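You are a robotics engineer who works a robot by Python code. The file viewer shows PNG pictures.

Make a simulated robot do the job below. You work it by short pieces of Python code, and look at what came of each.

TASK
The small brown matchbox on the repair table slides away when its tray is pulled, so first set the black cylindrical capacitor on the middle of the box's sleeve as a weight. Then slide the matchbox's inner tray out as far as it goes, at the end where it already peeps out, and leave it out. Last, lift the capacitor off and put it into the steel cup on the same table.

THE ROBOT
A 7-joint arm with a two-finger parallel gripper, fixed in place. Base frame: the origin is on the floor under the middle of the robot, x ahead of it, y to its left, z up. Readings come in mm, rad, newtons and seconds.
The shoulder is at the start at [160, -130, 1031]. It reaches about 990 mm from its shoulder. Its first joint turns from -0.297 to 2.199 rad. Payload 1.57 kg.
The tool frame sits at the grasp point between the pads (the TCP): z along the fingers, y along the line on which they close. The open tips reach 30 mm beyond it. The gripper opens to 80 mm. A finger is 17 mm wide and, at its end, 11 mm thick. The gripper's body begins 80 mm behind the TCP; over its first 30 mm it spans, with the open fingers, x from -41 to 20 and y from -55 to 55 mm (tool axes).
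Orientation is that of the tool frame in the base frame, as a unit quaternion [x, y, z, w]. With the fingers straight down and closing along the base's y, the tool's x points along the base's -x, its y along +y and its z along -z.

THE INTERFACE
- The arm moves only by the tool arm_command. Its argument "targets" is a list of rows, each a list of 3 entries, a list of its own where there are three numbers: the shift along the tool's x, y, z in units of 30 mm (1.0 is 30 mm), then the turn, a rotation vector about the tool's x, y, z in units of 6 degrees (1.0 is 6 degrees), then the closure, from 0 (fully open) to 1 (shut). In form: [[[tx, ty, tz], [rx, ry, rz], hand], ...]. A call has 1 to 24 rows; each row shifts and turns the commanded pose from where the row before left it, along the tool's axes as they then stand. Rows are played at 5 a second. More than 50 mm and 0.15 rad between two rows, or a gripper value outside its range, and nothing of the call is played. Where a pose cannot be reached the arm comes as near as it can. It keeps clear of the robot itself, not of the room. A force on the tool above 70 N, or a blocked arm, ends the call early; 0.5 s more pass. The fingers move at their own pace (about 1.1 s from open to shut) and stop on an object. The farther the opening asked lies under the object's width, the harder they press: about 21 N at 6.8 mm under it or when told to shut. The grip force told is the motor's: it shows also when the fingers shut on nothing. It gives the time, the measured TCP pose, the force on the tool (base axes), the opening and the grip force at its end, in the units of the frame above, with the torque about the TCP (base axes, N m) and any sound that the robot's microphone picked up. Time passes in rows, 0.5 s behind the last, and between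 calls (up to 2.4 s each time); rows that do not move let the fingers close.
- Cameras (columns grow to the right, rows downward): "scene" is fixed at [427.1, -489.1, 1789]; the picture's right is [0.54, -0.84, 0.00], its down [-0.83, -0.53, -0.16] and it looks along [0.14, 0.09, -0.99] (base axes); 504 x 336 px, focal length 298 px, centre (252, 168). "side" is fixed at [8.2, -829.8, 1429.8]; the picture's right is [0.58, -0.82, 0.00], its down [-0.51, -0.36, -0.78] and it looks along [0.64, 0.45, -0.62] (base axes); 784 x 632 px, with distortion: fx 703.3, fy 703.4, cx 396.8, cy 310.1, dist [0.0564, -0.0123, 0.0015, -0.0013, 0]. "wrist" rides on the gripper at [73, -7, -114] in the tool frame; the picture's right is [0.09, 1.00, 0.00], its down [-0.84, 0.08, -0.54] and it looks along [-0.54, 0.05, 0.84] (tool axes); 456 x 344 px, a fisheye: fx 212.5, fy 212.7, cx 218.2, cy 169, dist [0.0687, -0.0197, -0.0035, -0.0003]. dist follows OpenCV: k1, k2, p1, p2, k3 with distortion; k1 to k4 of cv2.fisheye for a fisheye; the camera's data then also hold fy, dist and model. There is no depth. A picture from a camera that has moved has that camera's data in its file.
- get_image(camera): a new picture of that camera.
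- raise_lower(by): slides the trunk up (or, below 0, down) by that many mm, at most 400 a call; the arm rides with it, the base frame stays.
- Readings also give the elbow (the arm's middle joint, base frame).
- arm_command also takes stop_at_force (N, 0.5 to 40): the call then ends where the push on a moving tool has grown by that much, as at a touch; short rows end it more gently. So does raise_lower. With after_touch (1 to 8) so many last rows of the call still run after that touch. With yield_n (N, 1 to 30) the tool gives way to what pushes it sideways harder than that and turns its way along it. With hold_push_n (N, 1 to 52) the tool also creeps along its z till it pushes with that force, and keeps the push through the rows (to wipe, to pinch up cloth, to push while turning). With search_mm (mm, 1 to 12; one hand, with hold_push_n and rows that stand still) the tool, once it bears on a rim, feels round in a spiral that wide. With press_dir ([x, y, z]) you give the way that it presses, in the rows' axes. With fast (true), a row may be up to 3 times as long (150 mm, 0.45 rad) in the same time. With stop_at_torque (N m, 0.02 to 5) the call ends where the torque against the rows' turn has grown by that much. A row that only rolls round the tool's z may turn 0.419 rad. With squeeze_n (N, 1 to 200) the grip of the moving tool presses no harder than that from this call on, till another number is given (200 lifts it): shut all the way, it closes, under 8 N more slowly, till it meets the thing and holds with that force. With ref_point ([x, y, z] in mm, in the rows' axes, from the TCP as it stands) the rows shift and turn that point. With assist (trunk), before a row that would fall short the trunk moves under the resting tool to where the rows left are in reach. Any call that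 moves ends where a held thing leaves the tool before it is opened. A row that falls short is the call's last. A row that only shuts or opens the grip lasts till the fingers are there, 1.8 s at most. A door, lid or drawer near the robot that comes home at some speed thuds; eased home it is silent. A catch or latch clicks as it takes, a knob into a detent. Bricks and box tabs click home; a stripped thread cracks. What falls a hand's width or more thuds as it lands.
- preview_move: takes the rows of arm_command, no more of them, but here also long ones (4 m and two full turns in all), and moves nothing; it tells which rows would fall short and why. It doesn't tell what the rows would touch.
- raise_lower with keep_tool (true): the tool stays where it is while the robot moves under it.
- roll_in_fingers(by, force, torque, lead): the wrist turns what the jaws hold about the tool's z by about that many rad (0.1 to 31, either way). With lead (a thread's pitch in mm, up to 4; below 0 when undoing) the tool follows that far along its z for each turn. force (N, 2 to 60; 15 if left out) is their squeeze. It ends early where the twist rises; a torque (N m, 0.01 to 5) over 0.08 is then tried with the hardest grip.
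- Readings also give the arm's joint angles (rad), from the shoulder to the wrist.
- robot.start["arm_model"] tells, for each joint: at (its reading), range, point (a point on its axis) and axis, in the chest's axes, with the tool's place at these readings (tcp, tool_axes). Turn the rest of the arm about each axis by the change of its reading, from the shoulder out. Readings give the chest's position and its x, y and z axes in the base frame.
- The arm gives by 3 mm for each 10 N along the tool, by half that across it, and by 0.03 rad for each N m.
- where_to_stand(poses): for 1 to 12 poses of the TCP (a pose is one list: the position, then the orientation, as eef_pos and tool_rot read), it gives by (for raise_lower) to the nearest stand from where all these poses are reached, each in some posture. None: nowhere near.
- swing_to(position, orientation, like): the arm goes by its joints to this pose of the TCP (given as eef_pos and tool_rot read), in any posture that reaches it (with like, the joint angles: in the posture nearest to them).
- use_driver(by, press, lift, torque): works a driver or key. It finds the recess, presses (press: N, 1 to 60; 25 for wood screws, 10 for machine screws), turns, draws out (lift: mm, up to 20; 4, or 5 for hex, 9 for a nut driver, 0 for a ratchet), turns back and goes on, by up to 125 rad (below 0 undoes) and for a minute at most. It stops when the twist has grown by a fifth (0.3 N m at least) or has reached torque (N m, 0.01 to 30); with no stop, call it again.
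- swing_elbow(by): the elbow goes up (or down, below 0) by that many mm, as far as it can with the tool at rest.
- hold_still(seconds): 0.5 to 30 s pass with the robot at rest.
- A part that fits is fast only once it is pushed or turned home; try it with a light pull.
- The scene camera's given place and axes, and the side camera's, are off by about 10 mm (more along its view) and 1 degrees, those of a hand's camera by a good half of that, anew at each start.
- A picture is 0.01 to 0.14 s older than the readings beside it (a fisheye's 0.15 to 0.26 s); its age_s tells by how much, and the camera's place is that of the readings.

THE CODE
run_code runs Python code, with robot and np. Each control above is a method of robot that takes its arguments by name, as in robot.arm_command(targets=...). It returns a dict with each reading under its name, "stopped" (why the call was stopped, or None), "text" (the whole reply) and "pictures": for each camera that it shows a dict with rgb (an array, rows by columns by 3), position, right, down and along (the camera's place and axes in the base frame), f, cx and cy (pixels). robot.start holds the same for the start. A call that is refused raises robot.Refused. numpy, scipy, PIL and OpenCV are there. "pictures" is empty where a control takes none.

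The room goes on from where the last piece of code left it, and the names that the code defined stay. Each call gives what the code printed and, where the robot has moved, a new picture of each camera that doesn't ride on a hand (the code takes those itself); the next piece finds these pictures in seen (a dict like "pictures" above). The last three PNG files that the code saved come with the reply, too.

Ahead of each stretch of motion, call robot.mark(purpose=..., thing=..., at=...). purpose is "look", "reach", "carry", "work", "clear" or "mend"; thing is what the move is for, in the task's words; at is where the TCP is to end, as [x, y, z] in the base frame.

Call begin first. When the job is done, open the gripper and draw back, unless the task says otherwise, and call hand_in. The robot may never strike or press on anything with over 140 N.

Request:
begin()

```text
The code runs in /workdir/runs/start0.
time: 0.0
eef_pos: [708.9, -35.9, 1074.9]
tool_rot: [0.001, 1.0, 0.0, 0.0]
force: [0.2, 0.1, -0.3]
wrist_torque: [0.0, 0.03, 0.03]
width: 79.7
grasp_force: 0.0
joint angles: [-0.19, 0.438, -0.028, 1.461, 0.012, 1.244, 0.161]
elbow: [363.8, -92.6, 1381.9]
trunk travel left (down, up): [-606.0, 184.0]
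chest position: [160.7, -0.2, 1029.9]
chest axes: [[1.0, 0.0002, -0.0006], [-0.0002, 1.0, -0.0003], [0.0006, 0.0003, 1.0]]
at 0 s; pictures: scene, side
```

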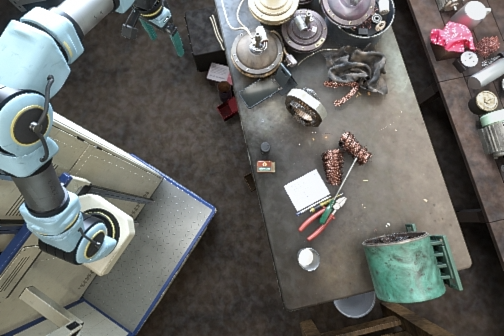

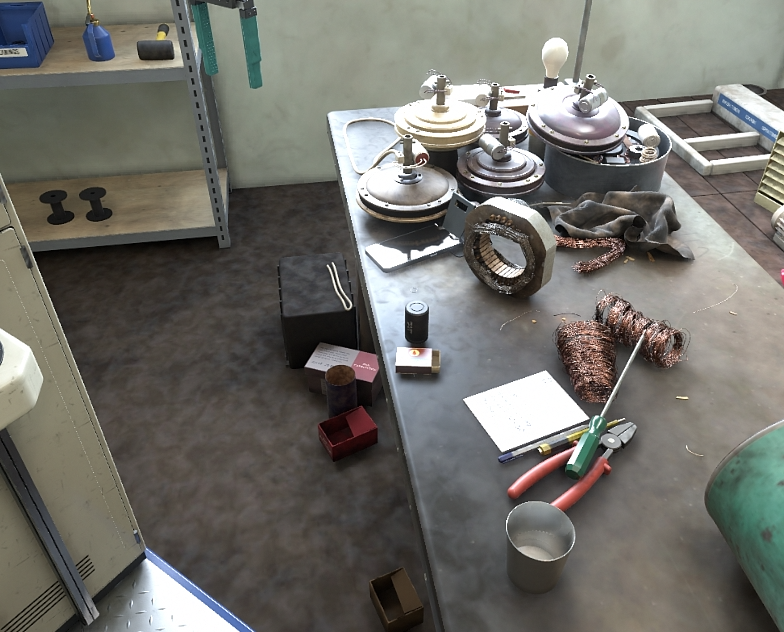

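```python
import cv2, os
from PIL import Image
print(robot.start.keys())
print(robot.start['arm_model'])
P=robot.start['pictures']
for k,v in P.items():
    print(k,{a:b for a,b in v.items() if a!='rgb'})
def crop(img,x0,y0,x1,y1,s,name):
    c=img[y0:y1,x0:x1]
    c=cv2.resize(c,None,fx=s,fy=s,interpolation=cv2.INTER_CUBIC)
    Image.fromarray(c).save(name)
crop(P['side']['rgb'],370,285,470,395,9,'a.png')
crop(P['scene']['rgb'],240,130,295,185,16,'b.png')
w=robot.get_image(camera='wrist')
print(w['text'])
W=w['pictures']['wrist']
print({a:b for a,b in W.items() if a!='rgb'})
crop(W['rgb'],0,0,456,344,2,'c.png')
```

```text
dict_keys(['stopped', 'text', 'time', 'eef_pos', 'tool_rot', 'force', 'wrist_torque', 'width', 'grasp_force', 'joint angles', 'elbow', 'trunk travel left (down, up)', 'chest position', 'chest axes', 'pictures', 'arm_model'])
{'at': [-0.18972, 0.4372, -0.02723, 1.46032, 0.01187, 1.24407, 0.16144], 'range': [[-0.2618, 2.16421], [-0.31416, 2.70526], [-2.56563, 2.56563], [0.03491, 2.56563], [-2.86234, 2.86234], [-2.00713, 2.00713], [-3.00197, 3.00197]], 'point': [[-0.5, -130.3, -99.6], [-0.6, -130.3, 0.4], [49.6, -120.7, 110.0], [201.7, -92.6, 349.0], [320.8, -72.8, 349.3], [547.9, -35.8, 271.5], [548.0, -35.8, 201.5]], 'axis': [[0.0006, 0.0003, -1.0], [-0.1886, 0.9821, 0.0002], [0.4153, 0.0796, 0.9062], [-0.1643, 0.9863, -0.0113], [0.935, 0.1521, -0.3203], [-0.1606, 0.987, -0.0001], [0.0006, 0.0, -1.0]], 'slides': [False, False, False, False, False, False, False], 'tcp': [548.1, -35.8, 46.5], 'tool_axes': [[-1.0, 0.0001, -0.0006], [0.0001, 1.0, 0.0], [0.0006, 0.0, -1.0]]}
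scene {'position': array([ 427.1, -489.1, 1789. ]), 'right': array([ 0.5351, -0.8448,  0.    ]), 'down': array([-0.8333, -0.5278, -0.1643]), 'along': array([ 0.1388,  0.0879, -0.9864]), 'f': 297.6, 'cx': 252.0, 'cy': 168.0, 'age_s': 0.081}
wrist {'position': array([ 637.9,  -41.7, 1190.7]), 'right': array([-9.090e-02,  9.958e-01,  2.000e-04]), 'down': array([0.8376, 0.0764, 0.5411]), 'along': array([ 0.5388,  0.0494, -0.8411]), 'f': 212.5, 'cx': 218.2, 'cy': 169.0, 'fy': 212.7, 'dist': array([ 0.0687, -0.0197, -0.0035, -0.0003]), 'model': 'fisheye', 'age_s': 0.16}
side {'position': array([   8.2, -829.8, 1429.8]), 'right': array([ 0.576 , -0.8174,  0.    ]), 'down': array([-0.5082, -0.3581, -0.7832]), 'along': array([ 0.6403,  0.4512, -0.6217]), 'f': 703.3, 'cx': 396.8, 'cy': 310.1, 'fy': 703.4, 'dist': array([ 0.0564, -0.0123,  0.0015, -0.0013,  0.    ]), 'model': 'radial', 'age_s': 0.061}
taken
{'position': array([ 637.9,  -41.7, 1190.7]), 'right': array([-9.090e-02,  9.958e-01,  2.000e-04]), 'down': array([0.8376, 0.0764, 0.5411]), 'along': array([ 0.5388,  0.0494, -0.8411]), 'f': 212.5, 'cx': 218.2, 'cy': 169.0, 'fy': 212.7, 'dist': array([ 0.0687, -0.0197, -0.0035, -0.0003]), 'model': 'fisheye', 'age_s': 0.16}
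at 0 s; pictures: a.png, b.png, c.png
```

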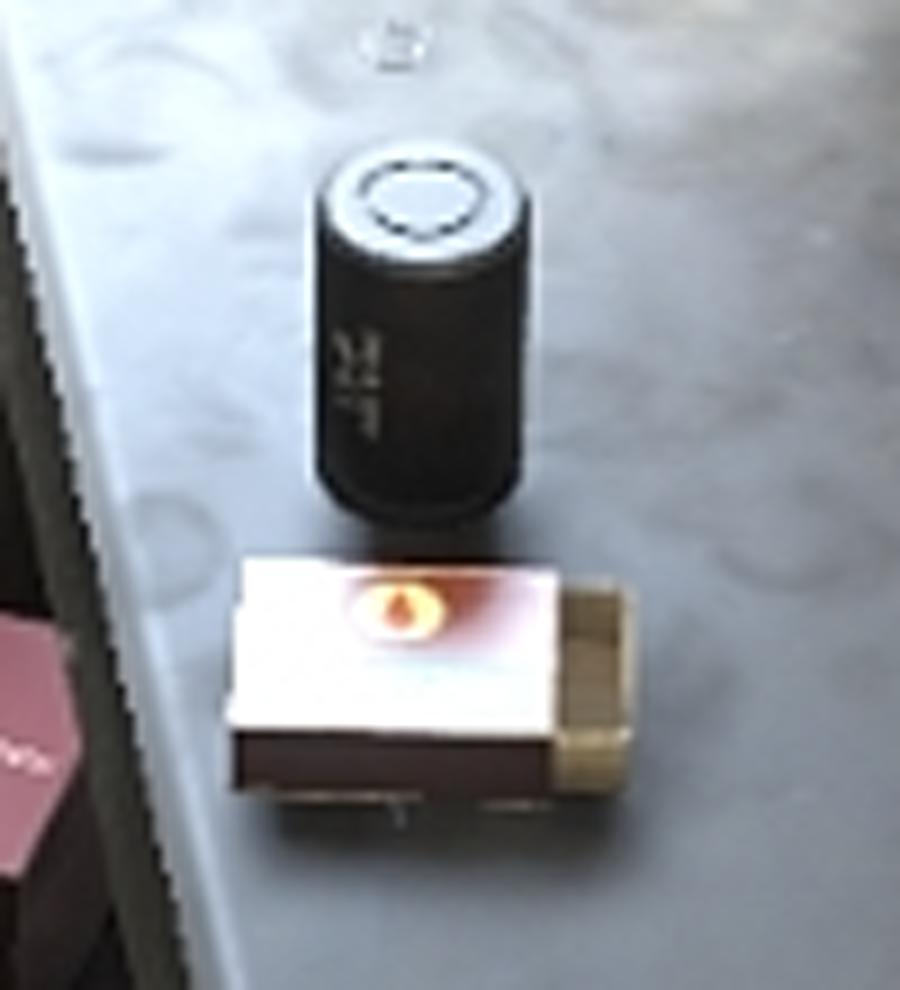

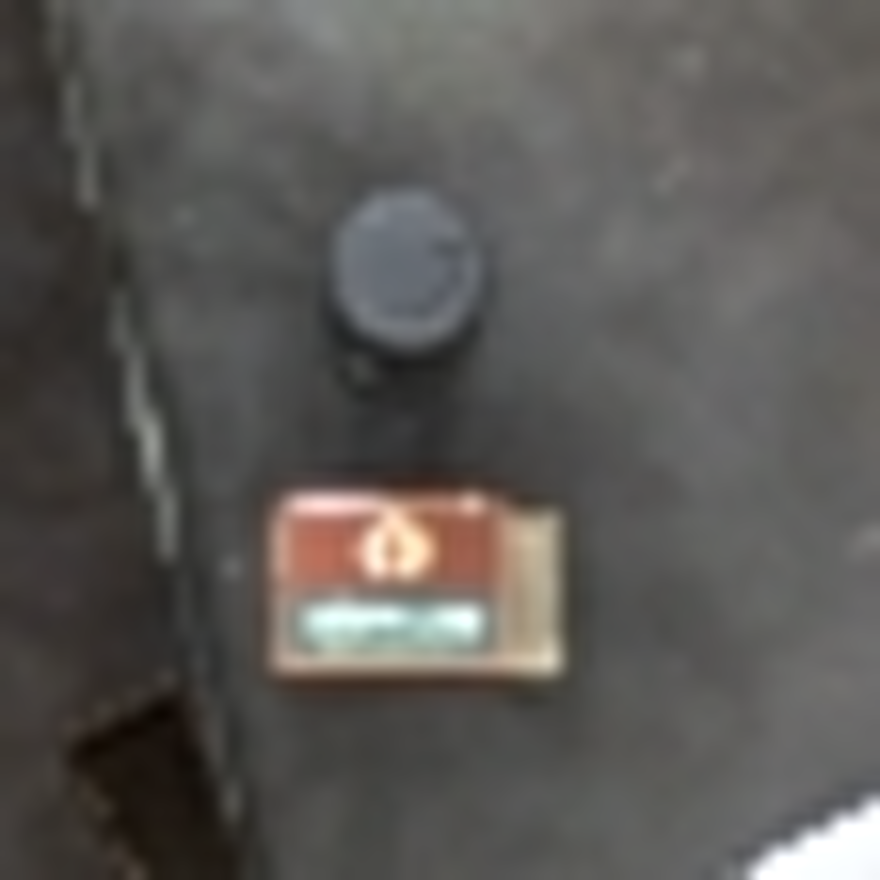

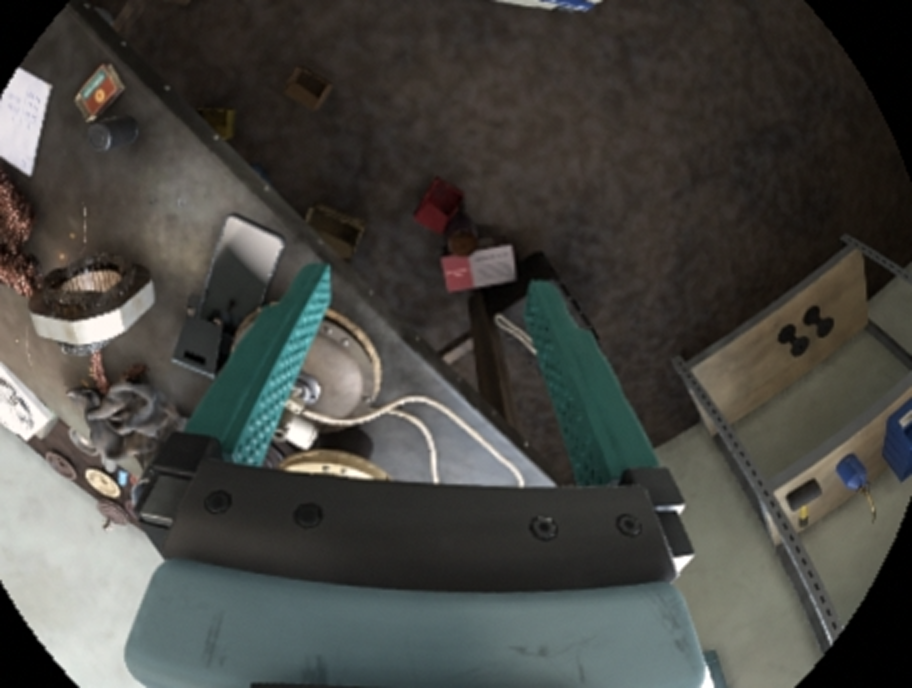

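```python
from scipy.spatial.transform import Rotation as Rot
from scipy.optimize import least_squares
np.set_printoptions(precision=2,suppress=True)
def camR(c):
    R=np.array([c['right'],c['down'],c['along']],float).T
    U,_,V=np.linalg.svd(R); return U@V
def KK(c): return np.array([[c['f'],0,c['cx']],[0,c.get('fy',c['f']),c['cy']],[0,0,1.]])
def ray(c,u,v):
    p=np.array([[[u,v]]],float); m=c.get('model')
    if m=='fisheye': q=cv2.fisheye.undistortPoints(p,KK(c),np.array(c['dist']))[0,0]
    elif m=='radial': q=cv2.undistortPoints(p,KK(c),np.array(c['dist']))[0,0]
    else: q=[(u-c['cx'])/c['f'],(v-c['cy'])/c['f']]
    d=camR(c)@np.array([q[0],q[1],1]); return np.array(c['position'],float),d/np.linalg.norm(d)
def proj(c,X):
    X=np.atleast_2d(np.array(X,float)); Y=(X-c['position'])@camR(c); m=c.get('model')
    if m=='fisheye':
        r=np.hypot(Y[:,0],Y[:,1]); th=np.arctan2(r,Y[:,2]); k=c['dist']
        td=th*(1+k[0]*th**2+k[1]*th**4+k[2]*th**6+k[3]*th**8)
        return np.c_[c['cx']+c['f']*td*Y[:,0]/r,c['cy']+c['fy']*td*Y[:,1]/r]
    d=np.array(c['dist']) if m=='radial' else np.zeros(5)
    return cv2.projectPoints(Y,np.zeros(3),np.zeros(3),KK(c),d)[0][:,0]
def tri(obs):
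    A=np.zeros((3,3));b=np.zeros(3);rs=[ray(*o) for o in obs]
    for p,d in rs:
        M=np.eye(3)-np.outer(d,d);A+=M;b+=M@p
    X=np.linalg.solve(A,b)
    return X,np.array([np.linalg.norm(np.cross(X-p,d)) for p,d in rs])
def onz(c,u,v,z):
    p,d=ray(c,u,v); return p+d*(z-p[2])/d[2]
S,D,W0=P['scene'],P['side'],W
sd=lambda x,y:(D,370+x/9,285+y/9)
sc=lambda x,y:(S,240+x/16,130+y/16)
wr=lambda x,y:(W0,x/2,y/2)
print('cap top',tri([sd(422,198),sc(405,268)]),tri([sd(422,198),sc(405,268),wr(98,138)]))
print('flame',tri([sd(400,611),sc(396,548)]),tri([sd(400,611),sc(396,548),wr(101,96)]))
for a,b in [((243,560),(272,492)),((558,570),(502,492)),((556,735),(500,680)),((228,727),(270,675)),((632,585),(562,510)),((632,735),(562,675))]:
    print(tri([sd(*a),sc(*b)]))
print('cup',tri([(D,540.5,531),(S,309,258)]))
for a,b in [((463,399),(284,186)),((546,371),(316,169))]:
    print('paper',tri([(D,*a),(S,*b)]))
crop(P['side']['rgb'],490,490,600,600,8,'a.png')
crop(P['scene']['rgb'],285,235,335,285,16,'b.png')
crop(P['side']['rgb'],170,0,290,110,8,'c.png')
```

```text
cap top (array([ 649.75, -406.08,  824.99]), array([4.76, 4.76])) (array([ 666.88, -396.45,  800.46]), array([ 8.29, 14.41,  8.99]))
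flame (array([ 605.2, -433.2,  786.2]), array([4.43, 4.43])) (array([ 622.09, -423.74,  758.37]), array([ 8.7 , 15.02,  9.38]))
(array([ 602.3 , -404.88,  784.2 ]), array([5.42, 5.42]))
(array([ 628.32, -446.28,  784.37]), array([4.91, 4.91]))
(array([ 593.01, -467.97,  788.49]), array([5.47, 5.47]))
(array([ 568.19, -425.98,  786.55]), array([5.58, 5.58]))
(array([ 631.18, -458.69,  785.61]), array([4.18, 4.18]))
(array([ 600.45, -477.73,  788.1 ]), array([4.47, 4.47]))
cup (array([ 418.87, -707.38,  833.26]), array([3.26, 3.26]))
paper (array([ 577.82, -527.87,  775.65]), array([4.01, 4.01]))
paper (array([ 687.61, -591.27,  774.76]), array([4.6, 4.6]))
at 0 s; pictures: a.png, b.png, c.png
```

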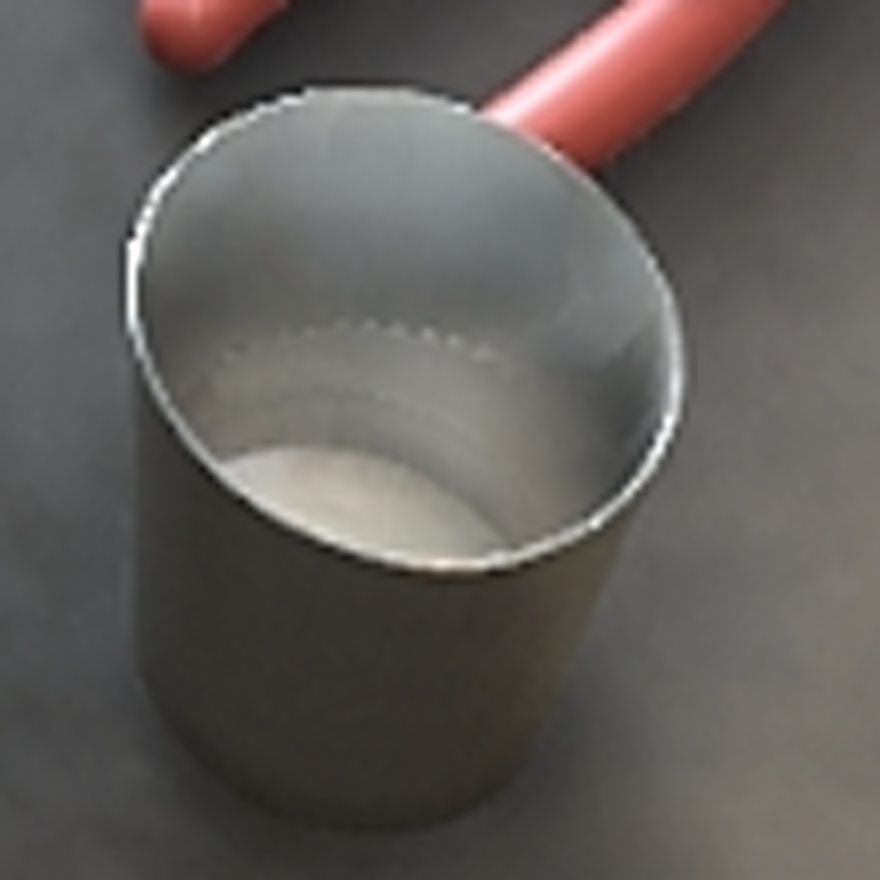

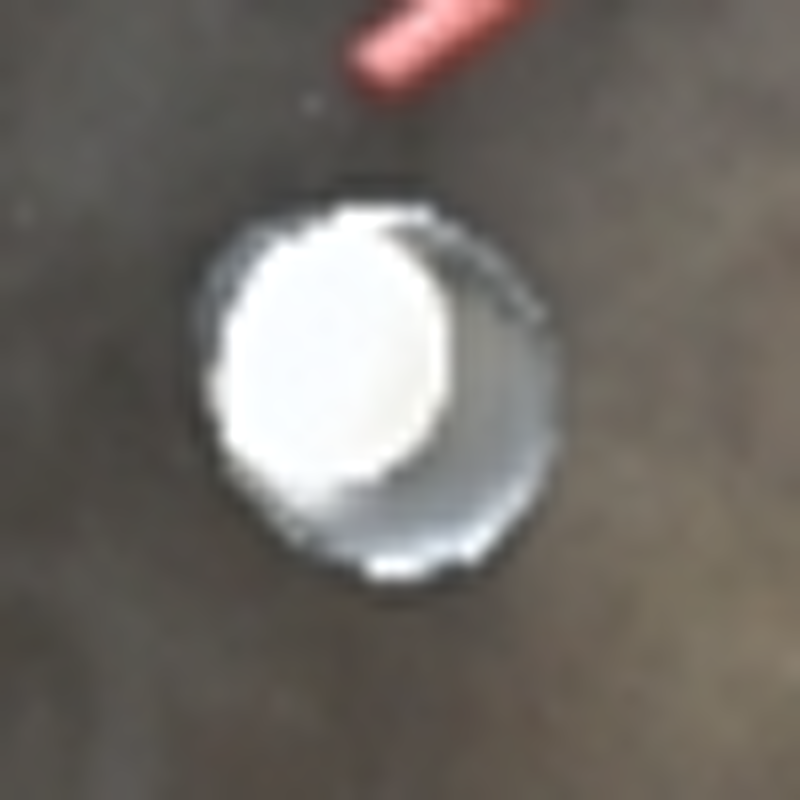

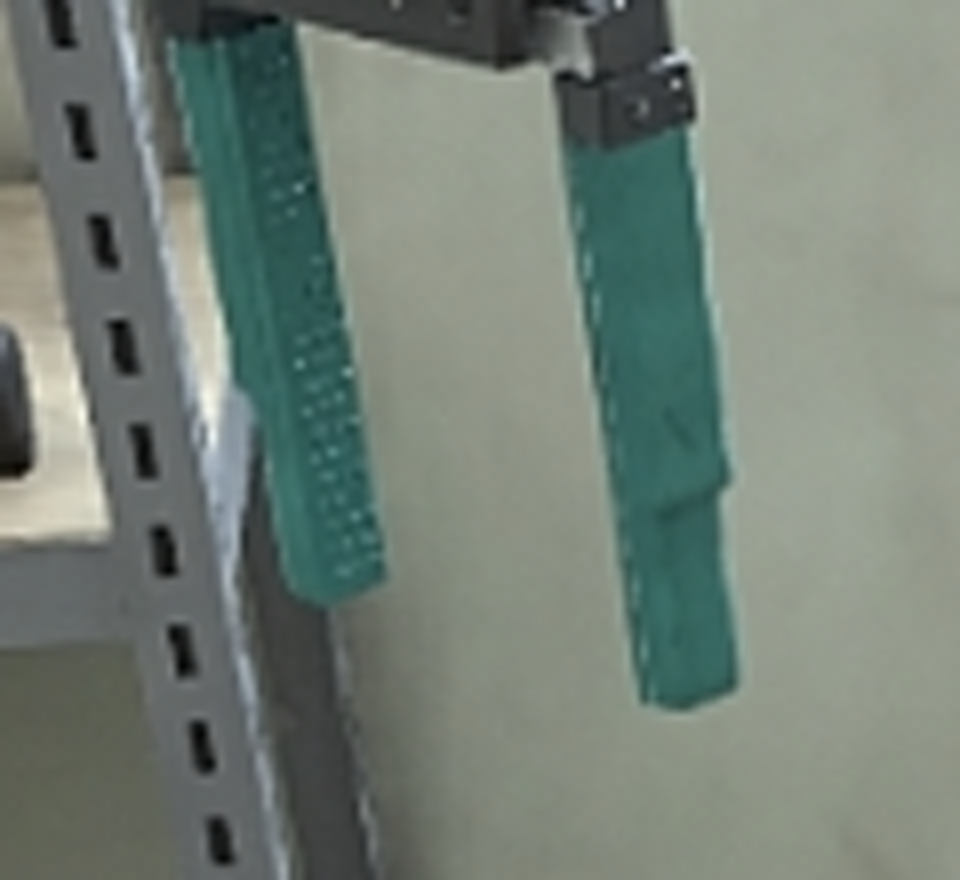

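```python
crop(W0['rgb'],0,20,160,200,6,'a.png')
crop(S['rgb'],105,0,205,70,10,'b.png')
crop(S['rgb'],230,60,360,250,6,'c.png')
tcp=np.array(robot.start['eef_pos'])
for s in (1,-1):
    pts=[tcp+[dx,s*dy,-30] for dx in (-8.5,8.5) for dy in (40,51)]
    print((proj(D,pts)-[170,0])*8); print((proj(S,pts)-[105,0])*10); print(proj(W0,pts)*2)
```

```text
[[295.22 610.17]
 [253.8  597.37]
 [362.98 583.7 ]
 [321.71 571.16]]
[[482.9  344.69]
 [450.19 325.1 ]
 [518.86 296.98]
 [486.2  277.51]]
[[541.03 277.52]
 [568.08 280.46]
 [532.2  316.  ]
 [558.14 318.33]]
[[607.53 706.47]
 [652.07 720.18]
 [674.1  678.01]
 [718.46 691.42]]
[[723.15 488.55]
 [756.52 508.52]
 [758.73 440.01]
 [792.03 459.87]]
[[329.89 259.87]
 [301.57 258.22]
 [331.15 299.99]
 [304.14 298.11]]
at 0 s; pictures: a.png, b.png, c.png
```

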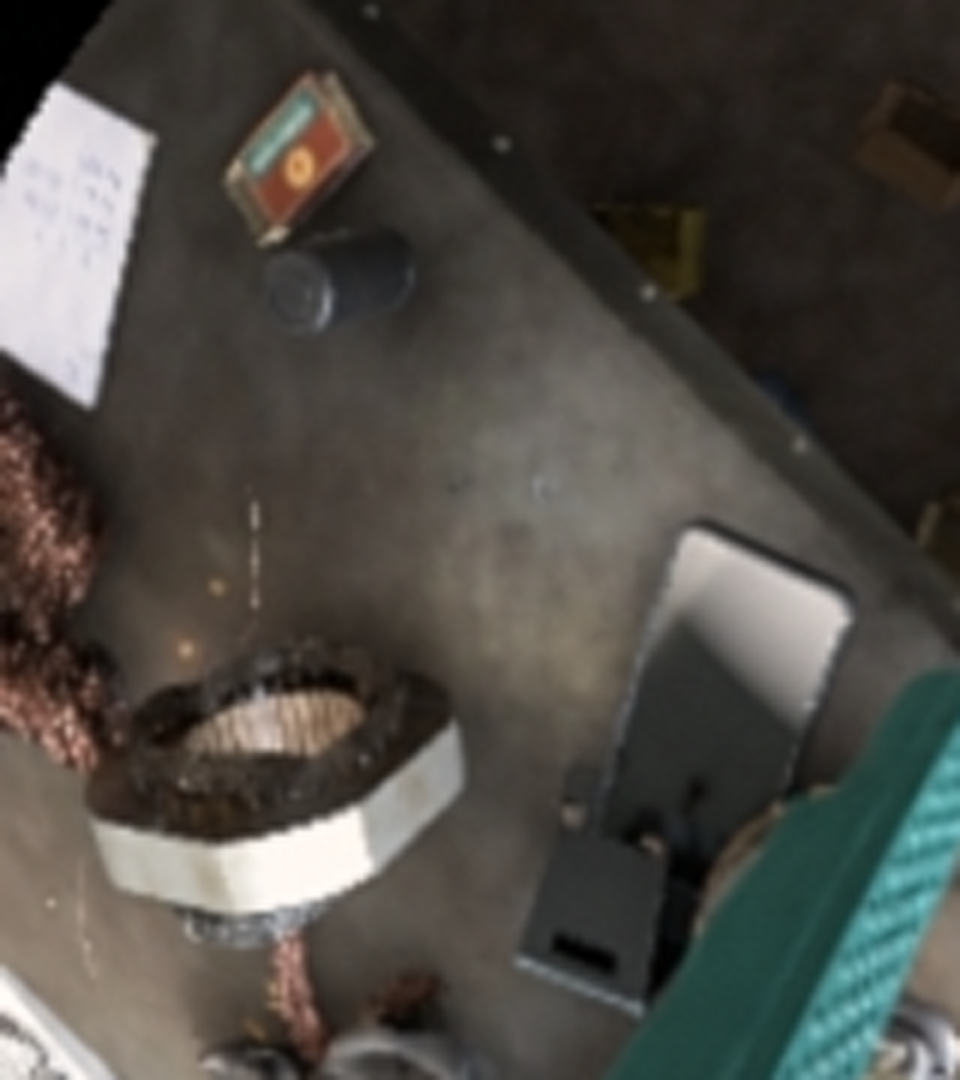

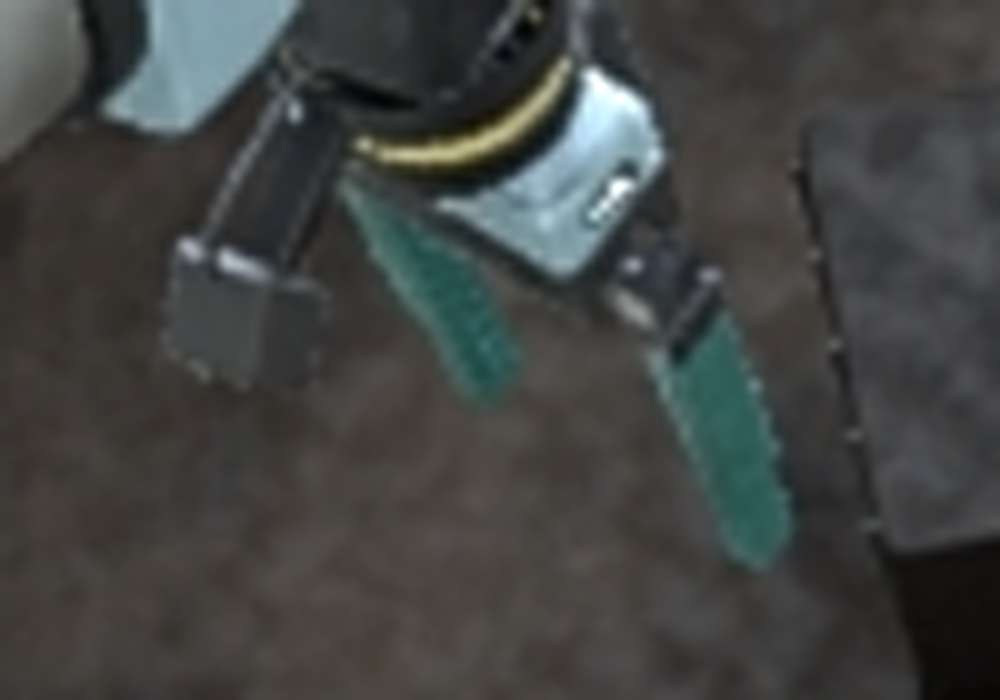

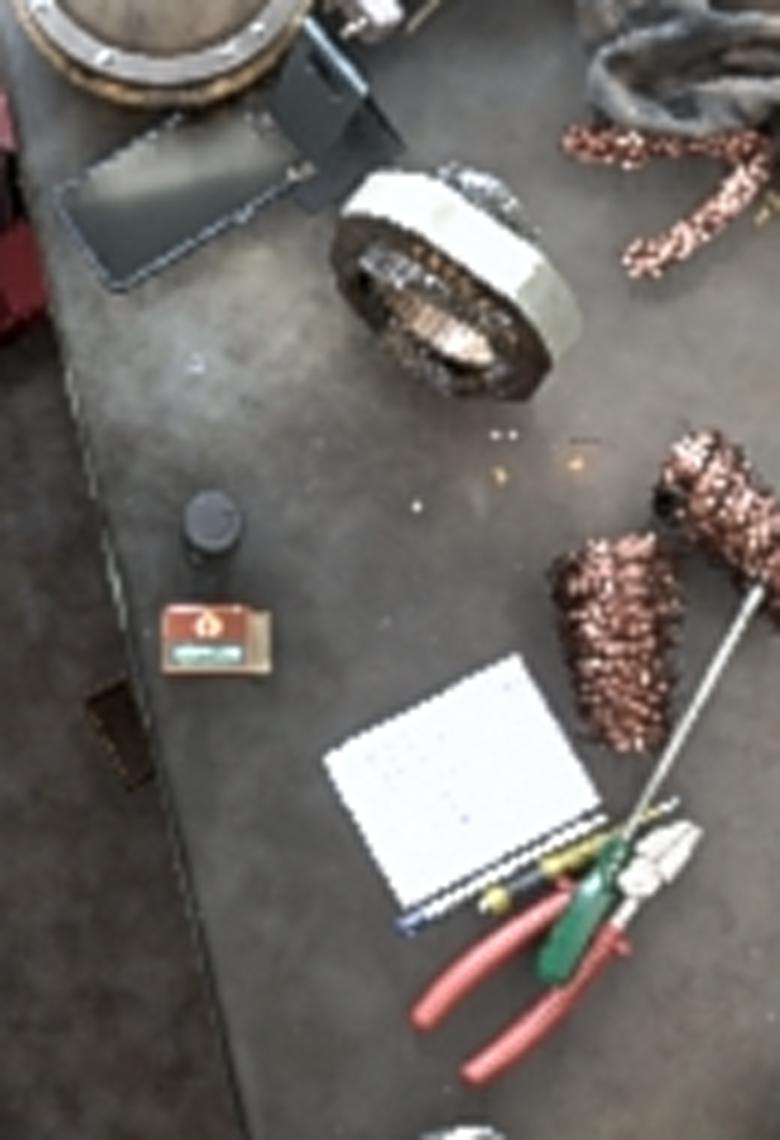

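```python
crop(D['rgb'],350,180,490,290,7,'d.png')
crop(D['rgb'],450,360,650,520,5,'e.png')
crop(W0['rgb'],110,115,320,205,6,'f.png')
```

```text
at 0 s; pictures: d.png, e.png, f.png
```

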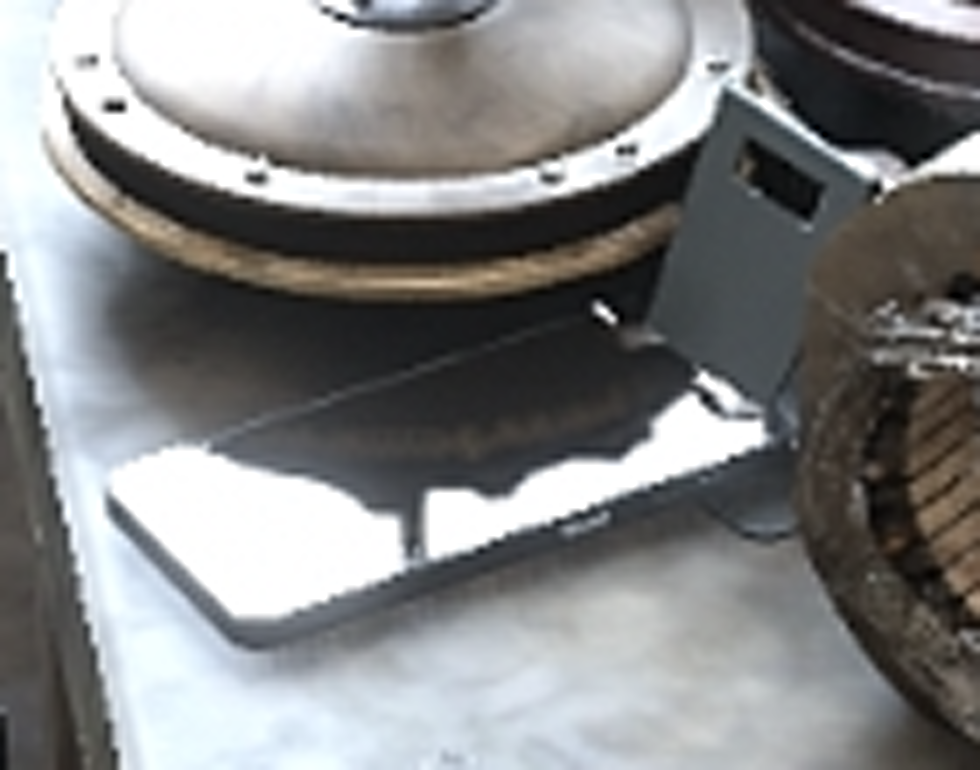

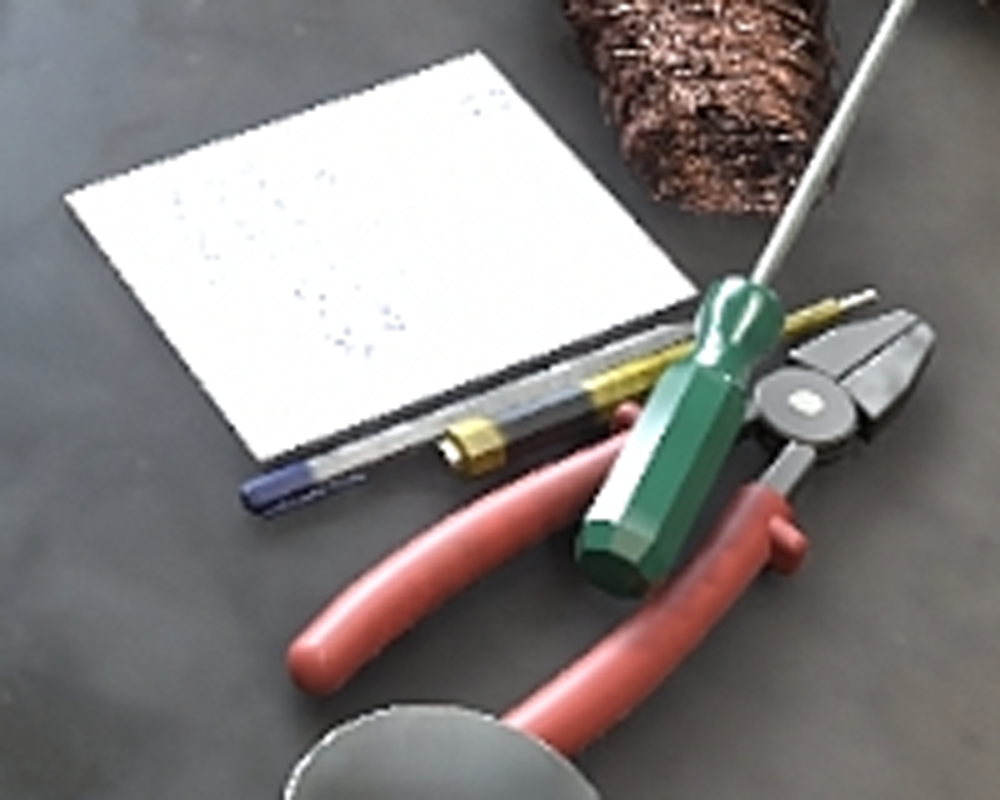

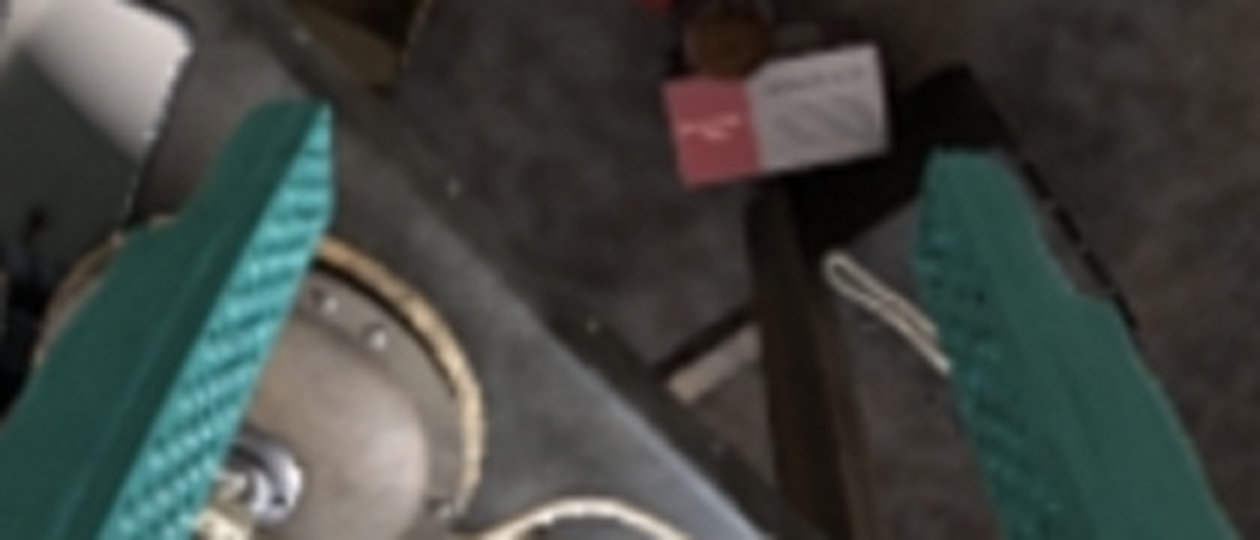

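```python
def pose(r): return np.array(r['eef_pos'],float),Rot.from_quat(r['tool_rot']).as_matrix()
p0,R0=pose(robot.start)
Wm_p=R0.T@(W0['position']-p0); Wm_R=R0.T@camR(W0)
print(Wm_p,Wm_R)
views={'S':S,'D':D,'W0':W0}; vpose={'W0':(p0,R0)}
def mk(c,p,R):
    c=dict(c); c['position']=p; c['right'],c['down'],c['along']=R.T; return c
def cam(n,x):
    c=views[n]
    o={'S':0,'D':6,'W':12}[n[0]]
    R=camR(c)
    return mk(c,c['position']+R@x[o:o+3],R@Rot.from_rotvec(x[o+3:o+6]).as_matrix())
A=lambda x,y:('W0',x/6,20+y/6); F=lambda x,y:('W0',110+x/6,115+y/6)
C=lambda x,y:('S',230+x/6,60+y/6); B=lambda x,y:('S',105+x/10,y/10)
E=lambda x,y:('D',450+x/5,360+y/5); Dd=lambda x,y:('D',350+x/7,180+y/7)
SD=lambda x,y:('D',370+x/9,285+y/9); SC=lambda x,y:('S',240+x/16,130+y/16); G=lambda x,y:('D',170+x/8,y/8)
feat={'captop':[SD(422,198),SC(405,268),A(298,292)],
'flame':[SD(400,611),SC(396,548),A(300,168)],
'p1':[E(64,197),C(323,760),A(158,136)],'p2':[E(479,50),C(517,652),A(92,409)],'p3':[E(258,462),C(402,912),A(58,81)],'p4':[E(699,291),C(603,803)],
'nut':[SD(398,45),C(197,365),A(543,487)],'c1':[('D',535,321.5),C(500,474),A(217,586)],'c2':[('D',561,315),C(575,463),A(186,650)],
'st1':[Dd(727,85),C(308,20),A(645,1010)],'st2':[Dd(875,185),C(362,92),A(517,962)],
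'k1':[F(663,82),('D',372,382)],'k2':[F(688,186),('D',378,355)],'k3':[F(888,148),('D',321,343)],'k4':[F(876,44),('D',305,366)],
'b1':[SD(243,560),SC(272,492)],'b2':[SD(558,570),SC(502,492)],'b3':[SD(556,735),SC(500,680)],'b4':[SD(228,727),SC(270,675)],
't1':[SD(632,585),SC(562,510)],'t2':[SD(632,735),SC(562,675)],
'cup':[('D',490+406/8,490+329/8),('S',285+385/16,235+398/16)]}
flat=['p1','p2','p3','p4','nut','c1','c2']
T=lambda a,b:p0+np.array([a,b,-30.])
known=[(T(-8.5,40),G(325,607)),(T(8.5,40),G(387,580)),(T(-8.5,-40),G(645,703)),(T(-8.5,-51),G(680,713)),(T(8.5,-51),G(740,690)),
(T(-8.5,40),B(487,410)),(T(8.5,40),B(522,365)),(T(-8.5,-40),B(730,555)),(T(-8.5,-51),B(762,575)),(T(8.5,-51),B(795,527)),
(T(-8.5,-40),F(328,102)),(T(8.5,-40),F(334,215)),(T(-8.5,40),F(932,150)),(T(8.5,40),F(912,262))]
def bundle(verbose=True):
    global X,xc,CAM
    names=list(feat)
    x0=np.r_[np.zeros(18),760,np.concatenate([tri([(views[n],u,v) for n,u,v in feat[k]])[0] for k in names])]
    sig=np.r_[7,7,12,[.012]*3,7,7,12,[.012]*3,4,4,7,[.008]*3]
    def res(x):
        cs={n:cam(n,x) for n in views}; r=list(x[:18]/sig); Xs=x[19:].reshape(-1,3)
        by={n:[] for n in views}
        for k,Xk in zip(names,Xs):
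            for n,u,v in feat[k]: by[n].append(np.r_[Xk,u,v,.6])
            if k in flat: r.append((Xk[2]-x[18])/1.0)
        for Xk,(n,u,v) in known: by[n].append(np.r_[Xk,u,v,.8])
        for n,L in by.items():
            if L:
                L=np.array(L); r+=list(((proj(cs[n],L[:,:3])-L[:,3:5])/L[:,5:]).ravel())
        return np.array(r)
    s=least_squares(res,x0,loss='soft_l1',x_scale=np.r_[sig,np.ones(len(x0)-18)*5])
    xc=s.x[:18]; X=dict(zip(names,s.x[19:].reshape(-1,3))); CAM={n:cam(n,xc) for n in views}
    cov=np.linalg.inv(s.jac.T@s.jac); sdv=np.sqrt(np.diag(cov))
    print('cost',s.cost,len(s.fun),'table',s.x[18],sdv[18]); print((xc/sig).reshape(3,6))
    if verbose:
        for i,k in enumerate(names): print(k,X[k],sdv[19+3*i:22+3*i],np.array([np.linalg.norm(proj(CAM[n],X[k])[0]-[u,v]) for n,u,v in feat[k]]))
bundle()
```

```text
[  70.99   -5.94 -115.8 ] [[ 0.09 -0.84 -0.54]
 [ 1.    0.08  0.05]
 [-0.   -0.54  0.84]]
cost 25.674014935823372 161 table 750.2510571706752 4.077741665349862
[[ 0.   -0.77 -0.1   1.07  0.07 -0.05]
 [-0.08 -0.28 -0.11 -0.37 -0.51  0.53]
 [ 0.62  0.29 -1.08  0.91 -0.3   0.13]]
captop [ 668.1  -391.54  803.47] [2.62 2.75 3.27] [0.18 0.2  0.31]
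flame [ 622.37 -419.19  763.41] [2.88 3.02 3.75] [0.23 0.28 0.26]
p1 [ 594.5  -515.89  750.1 ] [3.14 3.64 4.12] [0.06 0.44 0.32]
p2 [ 709.04 -581.57  750.42] [3.6  4.14 4.2 ] [0.06 0.35 0.38]
p3 [ 545.22 -601.07  749.5 ] [3.47 4.22 4.3 ] [0.14 0.7  4.24]
p4 [ 659.43 -667.44  750.3 ] [3.86 4.76 4.21] [0.08 0.23]
nut [ 758.06 -326.8   750.4 ] [2.88 2.61 3.92] [0.07 0.32 0.21]
c1 [ 797.71 -520.54  749.73] [3.75 3.84 4.2 ] [0.43 0.96 0.13]
c2 [ 828.92 -548.97  751.84] [4.04 4.14 4.61] [1.11 0.86 0.52]
st1 [ 949.77 -279.72  824.34] [3.53 2.45 3.6 ] [0.18 0.37 0.39]
st2 [ 929.79 -333.76  824.19] [3.56 2.72 3.67] [0.29 0.85 0.5 ]
k1 [1060.59    9.05  111.58] [10.25  7.08 16.19] [0.18 0.09]
k2 [1136.75   43.19  134.52] [14.11  9.56 18.73] [2.41 0.41]
k3 [1108.56  226.82  105.96] [12.43 10.59 18.66] [0.27 0.13]
k4 [1005.06  195.99  112.94] [10.3   9.43 17.07] [0.36 0.17]
b1 [ 620.58 -389.75  760.22] [3.39 3.22 4.45] [0.1  0.28]
b2 [ 647.49 -432.16  759.86] [3.57 3.36 4.55] [0.04 0.1 ]
b3 [ 611.34 -454.97  764.21] [3.54 3.45 4.56] [0.14 0.42]
b4 [ 585.5  -411.67  762.7 ] [3.39 3.29 4.48] [0.13 0.37]
t1 [ 650.17 -444.55  761.05] [3.61 3.41 4.57] [0.09 0.24]
t2 [ 618.61 -464.41  763.67] [3.58 3.48 4.59] [0.03 0.08]
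cup [ 427.55 -702.95  814.95] [4.24 4.86 5.05] [0.03 0.11]
at 0 s; pictures: none, as the robot has not moved
```

```python
from scipy.interpolate import PchipInterpolator, CubicSpline
def Rdown(xdir):
    x=np.array([xdir[0],xdir[1],0.]);x/=np.linalg.norm(x);z=np.array([0,0,-1.]);return np.c_[x,np.cross(z,x),z]
d=np.array([.524,-.852,0]); d/=np.linalg.norm(d)
Rg=Rdown(-d); qg=Rot.from_matrix(Rg).as_quat()
cl=lambda w:float(np.clip(1-w/80,0,1))
def rows_from(p,R,poses):
    rows=[]
    for q,Q,h in poses:
        rows.append([list(map(float,R.T@(q-p)/30)),list(map(float,Rot.from_matrix(R.T@Q).as_rotvec()/np.radians(6))),float(h)]); p,R=q,Q
    return rows
def bez(pts,t):
    pts=[np.array(a,float) for a in pts]
    while len(pts)>1: pts=[a*(1-t)+b*t for a,b in zip(pts,pts[1:])]
    return pts[0]
def path(p,R,ctrl,Q,n,h0,h1,rot_end=1.0):
    ts=np.linspace(0,1,400); Pp=np.array([bez([p]+list(ctrl),t) for t in ts])
    L=np.r_[0,np.cumsum(np.linalg.norm(np.diff(Pp,axis=0),axis=1))]
    rv=Rot.from_matrix(R.T@Q).as_rotvec(); out=[]
    for i in range(1,n+1):
        u=i/n; s=u*u*(3-2*u)
        q=np.array([np.interp(s*L[-1],L,Pp[:,k]) for k in range(3)])
        out.append((q,R@Rot.from_rotvec(rv*min(1,s/rot_end)).as_matrix(),h0+(h1-h0)*s))
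    return out
print(robot.where_to_stand(poses=[list(a)+list(qg) for a in [(668,-391,900),(668,-391,812),(632,-450,783),(655,-485,783),(428,-703,900),(428,-703,815)]])['text'])
hov=np.array([664,-385,905.])
pl=path(p0,R0,[(690,-280,1060),hov],Rg,16,0,cl(62))
rows=rows_from(p0,R0,pl)
more=rows_from(hov,Rg,[(np.array(a,float),Rg,0) for a in [(668,-391,812),(632,-450,783),(655,-485,783),(428,-703,900),(428,-703,815)]])
print(robot.preview_move(targets=rows+more)['text'])
print(max(np.linalg.norm(r[0]) for r in rows)*30,max(np.linalg.norm(r[1]) for r in rows)*6)
```

```text
by: 0.0
every row is in reach
37.808075826752074 5.4364976225589565
at 0 s; pictures: scene, side
```

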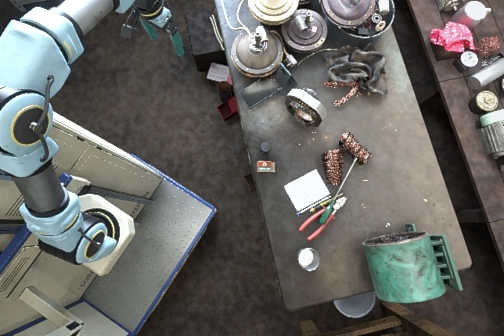

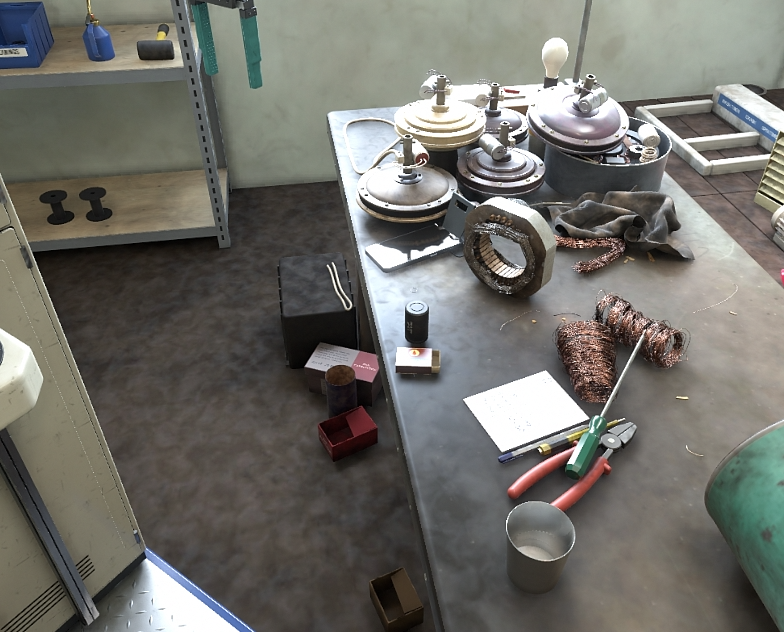

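```python
hov=np.array([668,-391,885.])
robot.mark(purpose='reach',thing='black cylindrical capacitor',at=[668,-391,815])
pl=path(p0,R0,[(672,-370,1050),hov],Rg,17,0,cl(60),rot_end=.85)
r=robot.arm_command(targets=rows_from(p0,R0,pl)); print(r['text'])
def snap(n):
    w=robot.get_image(camera='wrist'); views[n]=w['pictures']['wrist']; vpose[n]=pose(r); return views[n]
W1=snap('W1'); print(W1['position']); crop(W1['rgb'],0,0,456,344,3,'a.png')
print(pose(r)[1],Rg)
```

```text
time: 4.4
eef_pos: [668.6, -389.7, 887.3]
tool_rot: [0.485, 0.874, -0.001, 0.002]
force: [0.1, 0.1, -0.4]
wrist_torque: [-0.01, 0.0, -0.04]
width: 59.6
grasp_force: 0.0
joint angles: [0.36, 0.67, -0.162, 1.644, 0.131, 0.836, 0.44]
elbow: [421.1, -235.4, 1319.2]
joints allow a turn about the tool's z of: [3.142, -4.363]
trunk travel left (down, up): [-606.0, 184.0]
chest position: [160.7, -0.6, 1029.5]
chest axes: [[1.0, 0.0, -0.0005], [0.0, 1.0, 0.0001], [0.0005, -0.0001, 1.0]]
[ 624.  -330.7 1001.2]
[[-0.53  0.85  0.  ]
 [ 0.85  0.53 -0.  ]
 [-0.    0.   -1.  ]] [[-0.52  0.85  0.  ]
 [ 0.85  0.52  0.  ]
 [ 0.    0.   -1.  ]]
at 4 s; pictures: scene, side, a.png
```

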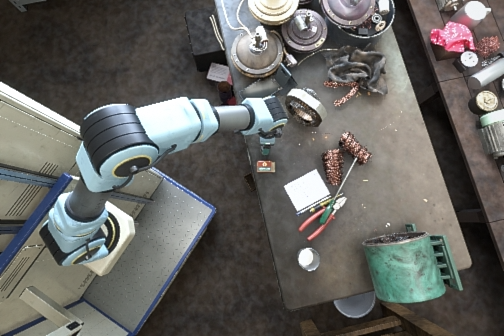

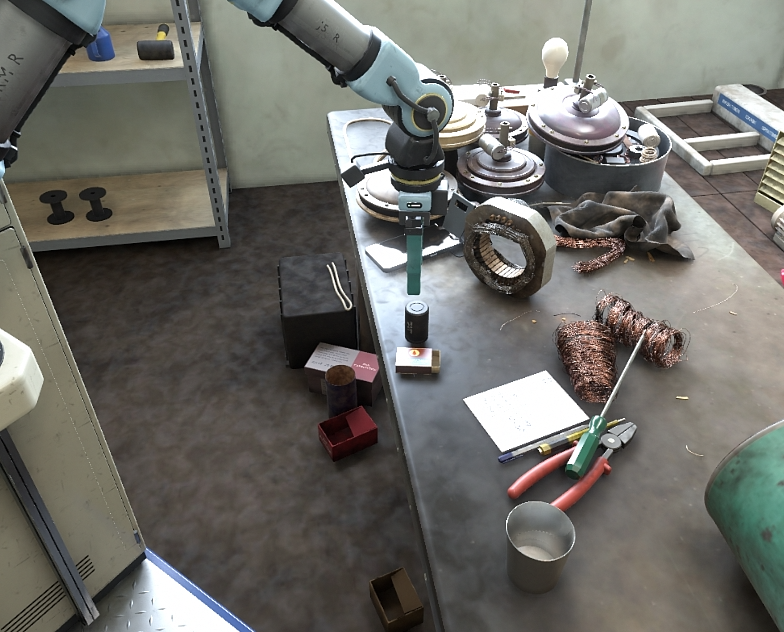

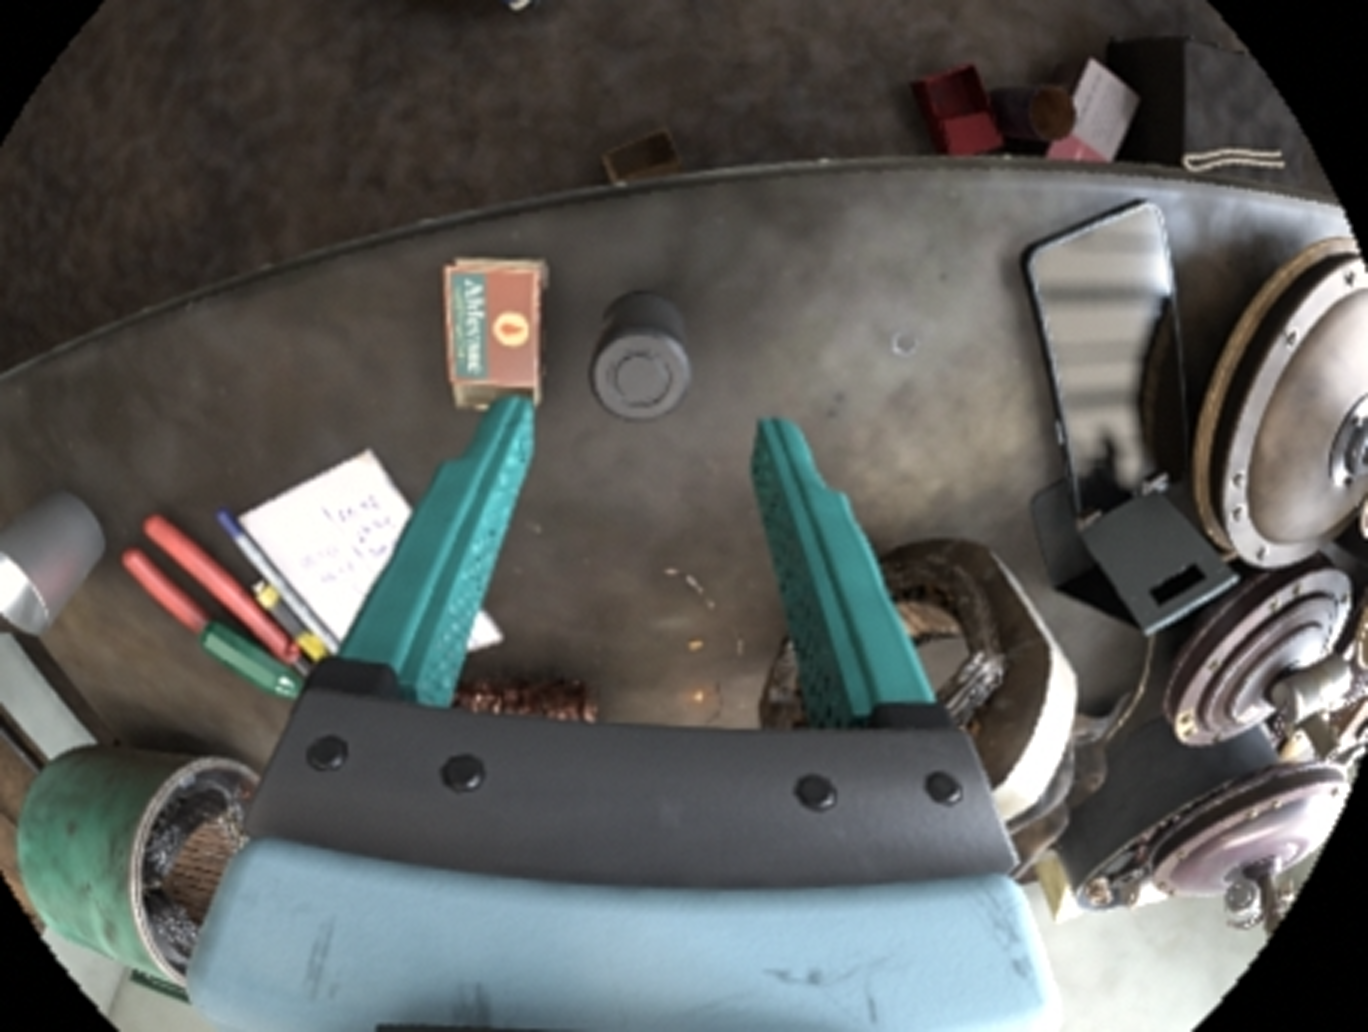

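```python
def avg(camera,n=5):
    L=[robot.get_image(camera=camera)['pictures'][camera] for _ in range(n)]
    c=dict(L[-1]); c['rgb']=np.mean([l['rgb'] for l in L],axis=0).round().astype(np.uint8); print([l['position'] for l in (L[0],L[-1])]); return c
W1=views['W1']=avg('wrist',3)
crop(W1['rgb'],135,70,275,170,9,'a.png')
D1=seen['side']
crop(D1['rgb'],380,260,460,390,9,'b.png')
crop(seen['scene']['rgb'],240,125,295,185,16,'c.png')
```

```text
[array([ 624. , -330.7, 1001.2]), array([ 624. , -330.7, 1001.2])]
at 4 s; pictures: a.png, b.png, c.png
```

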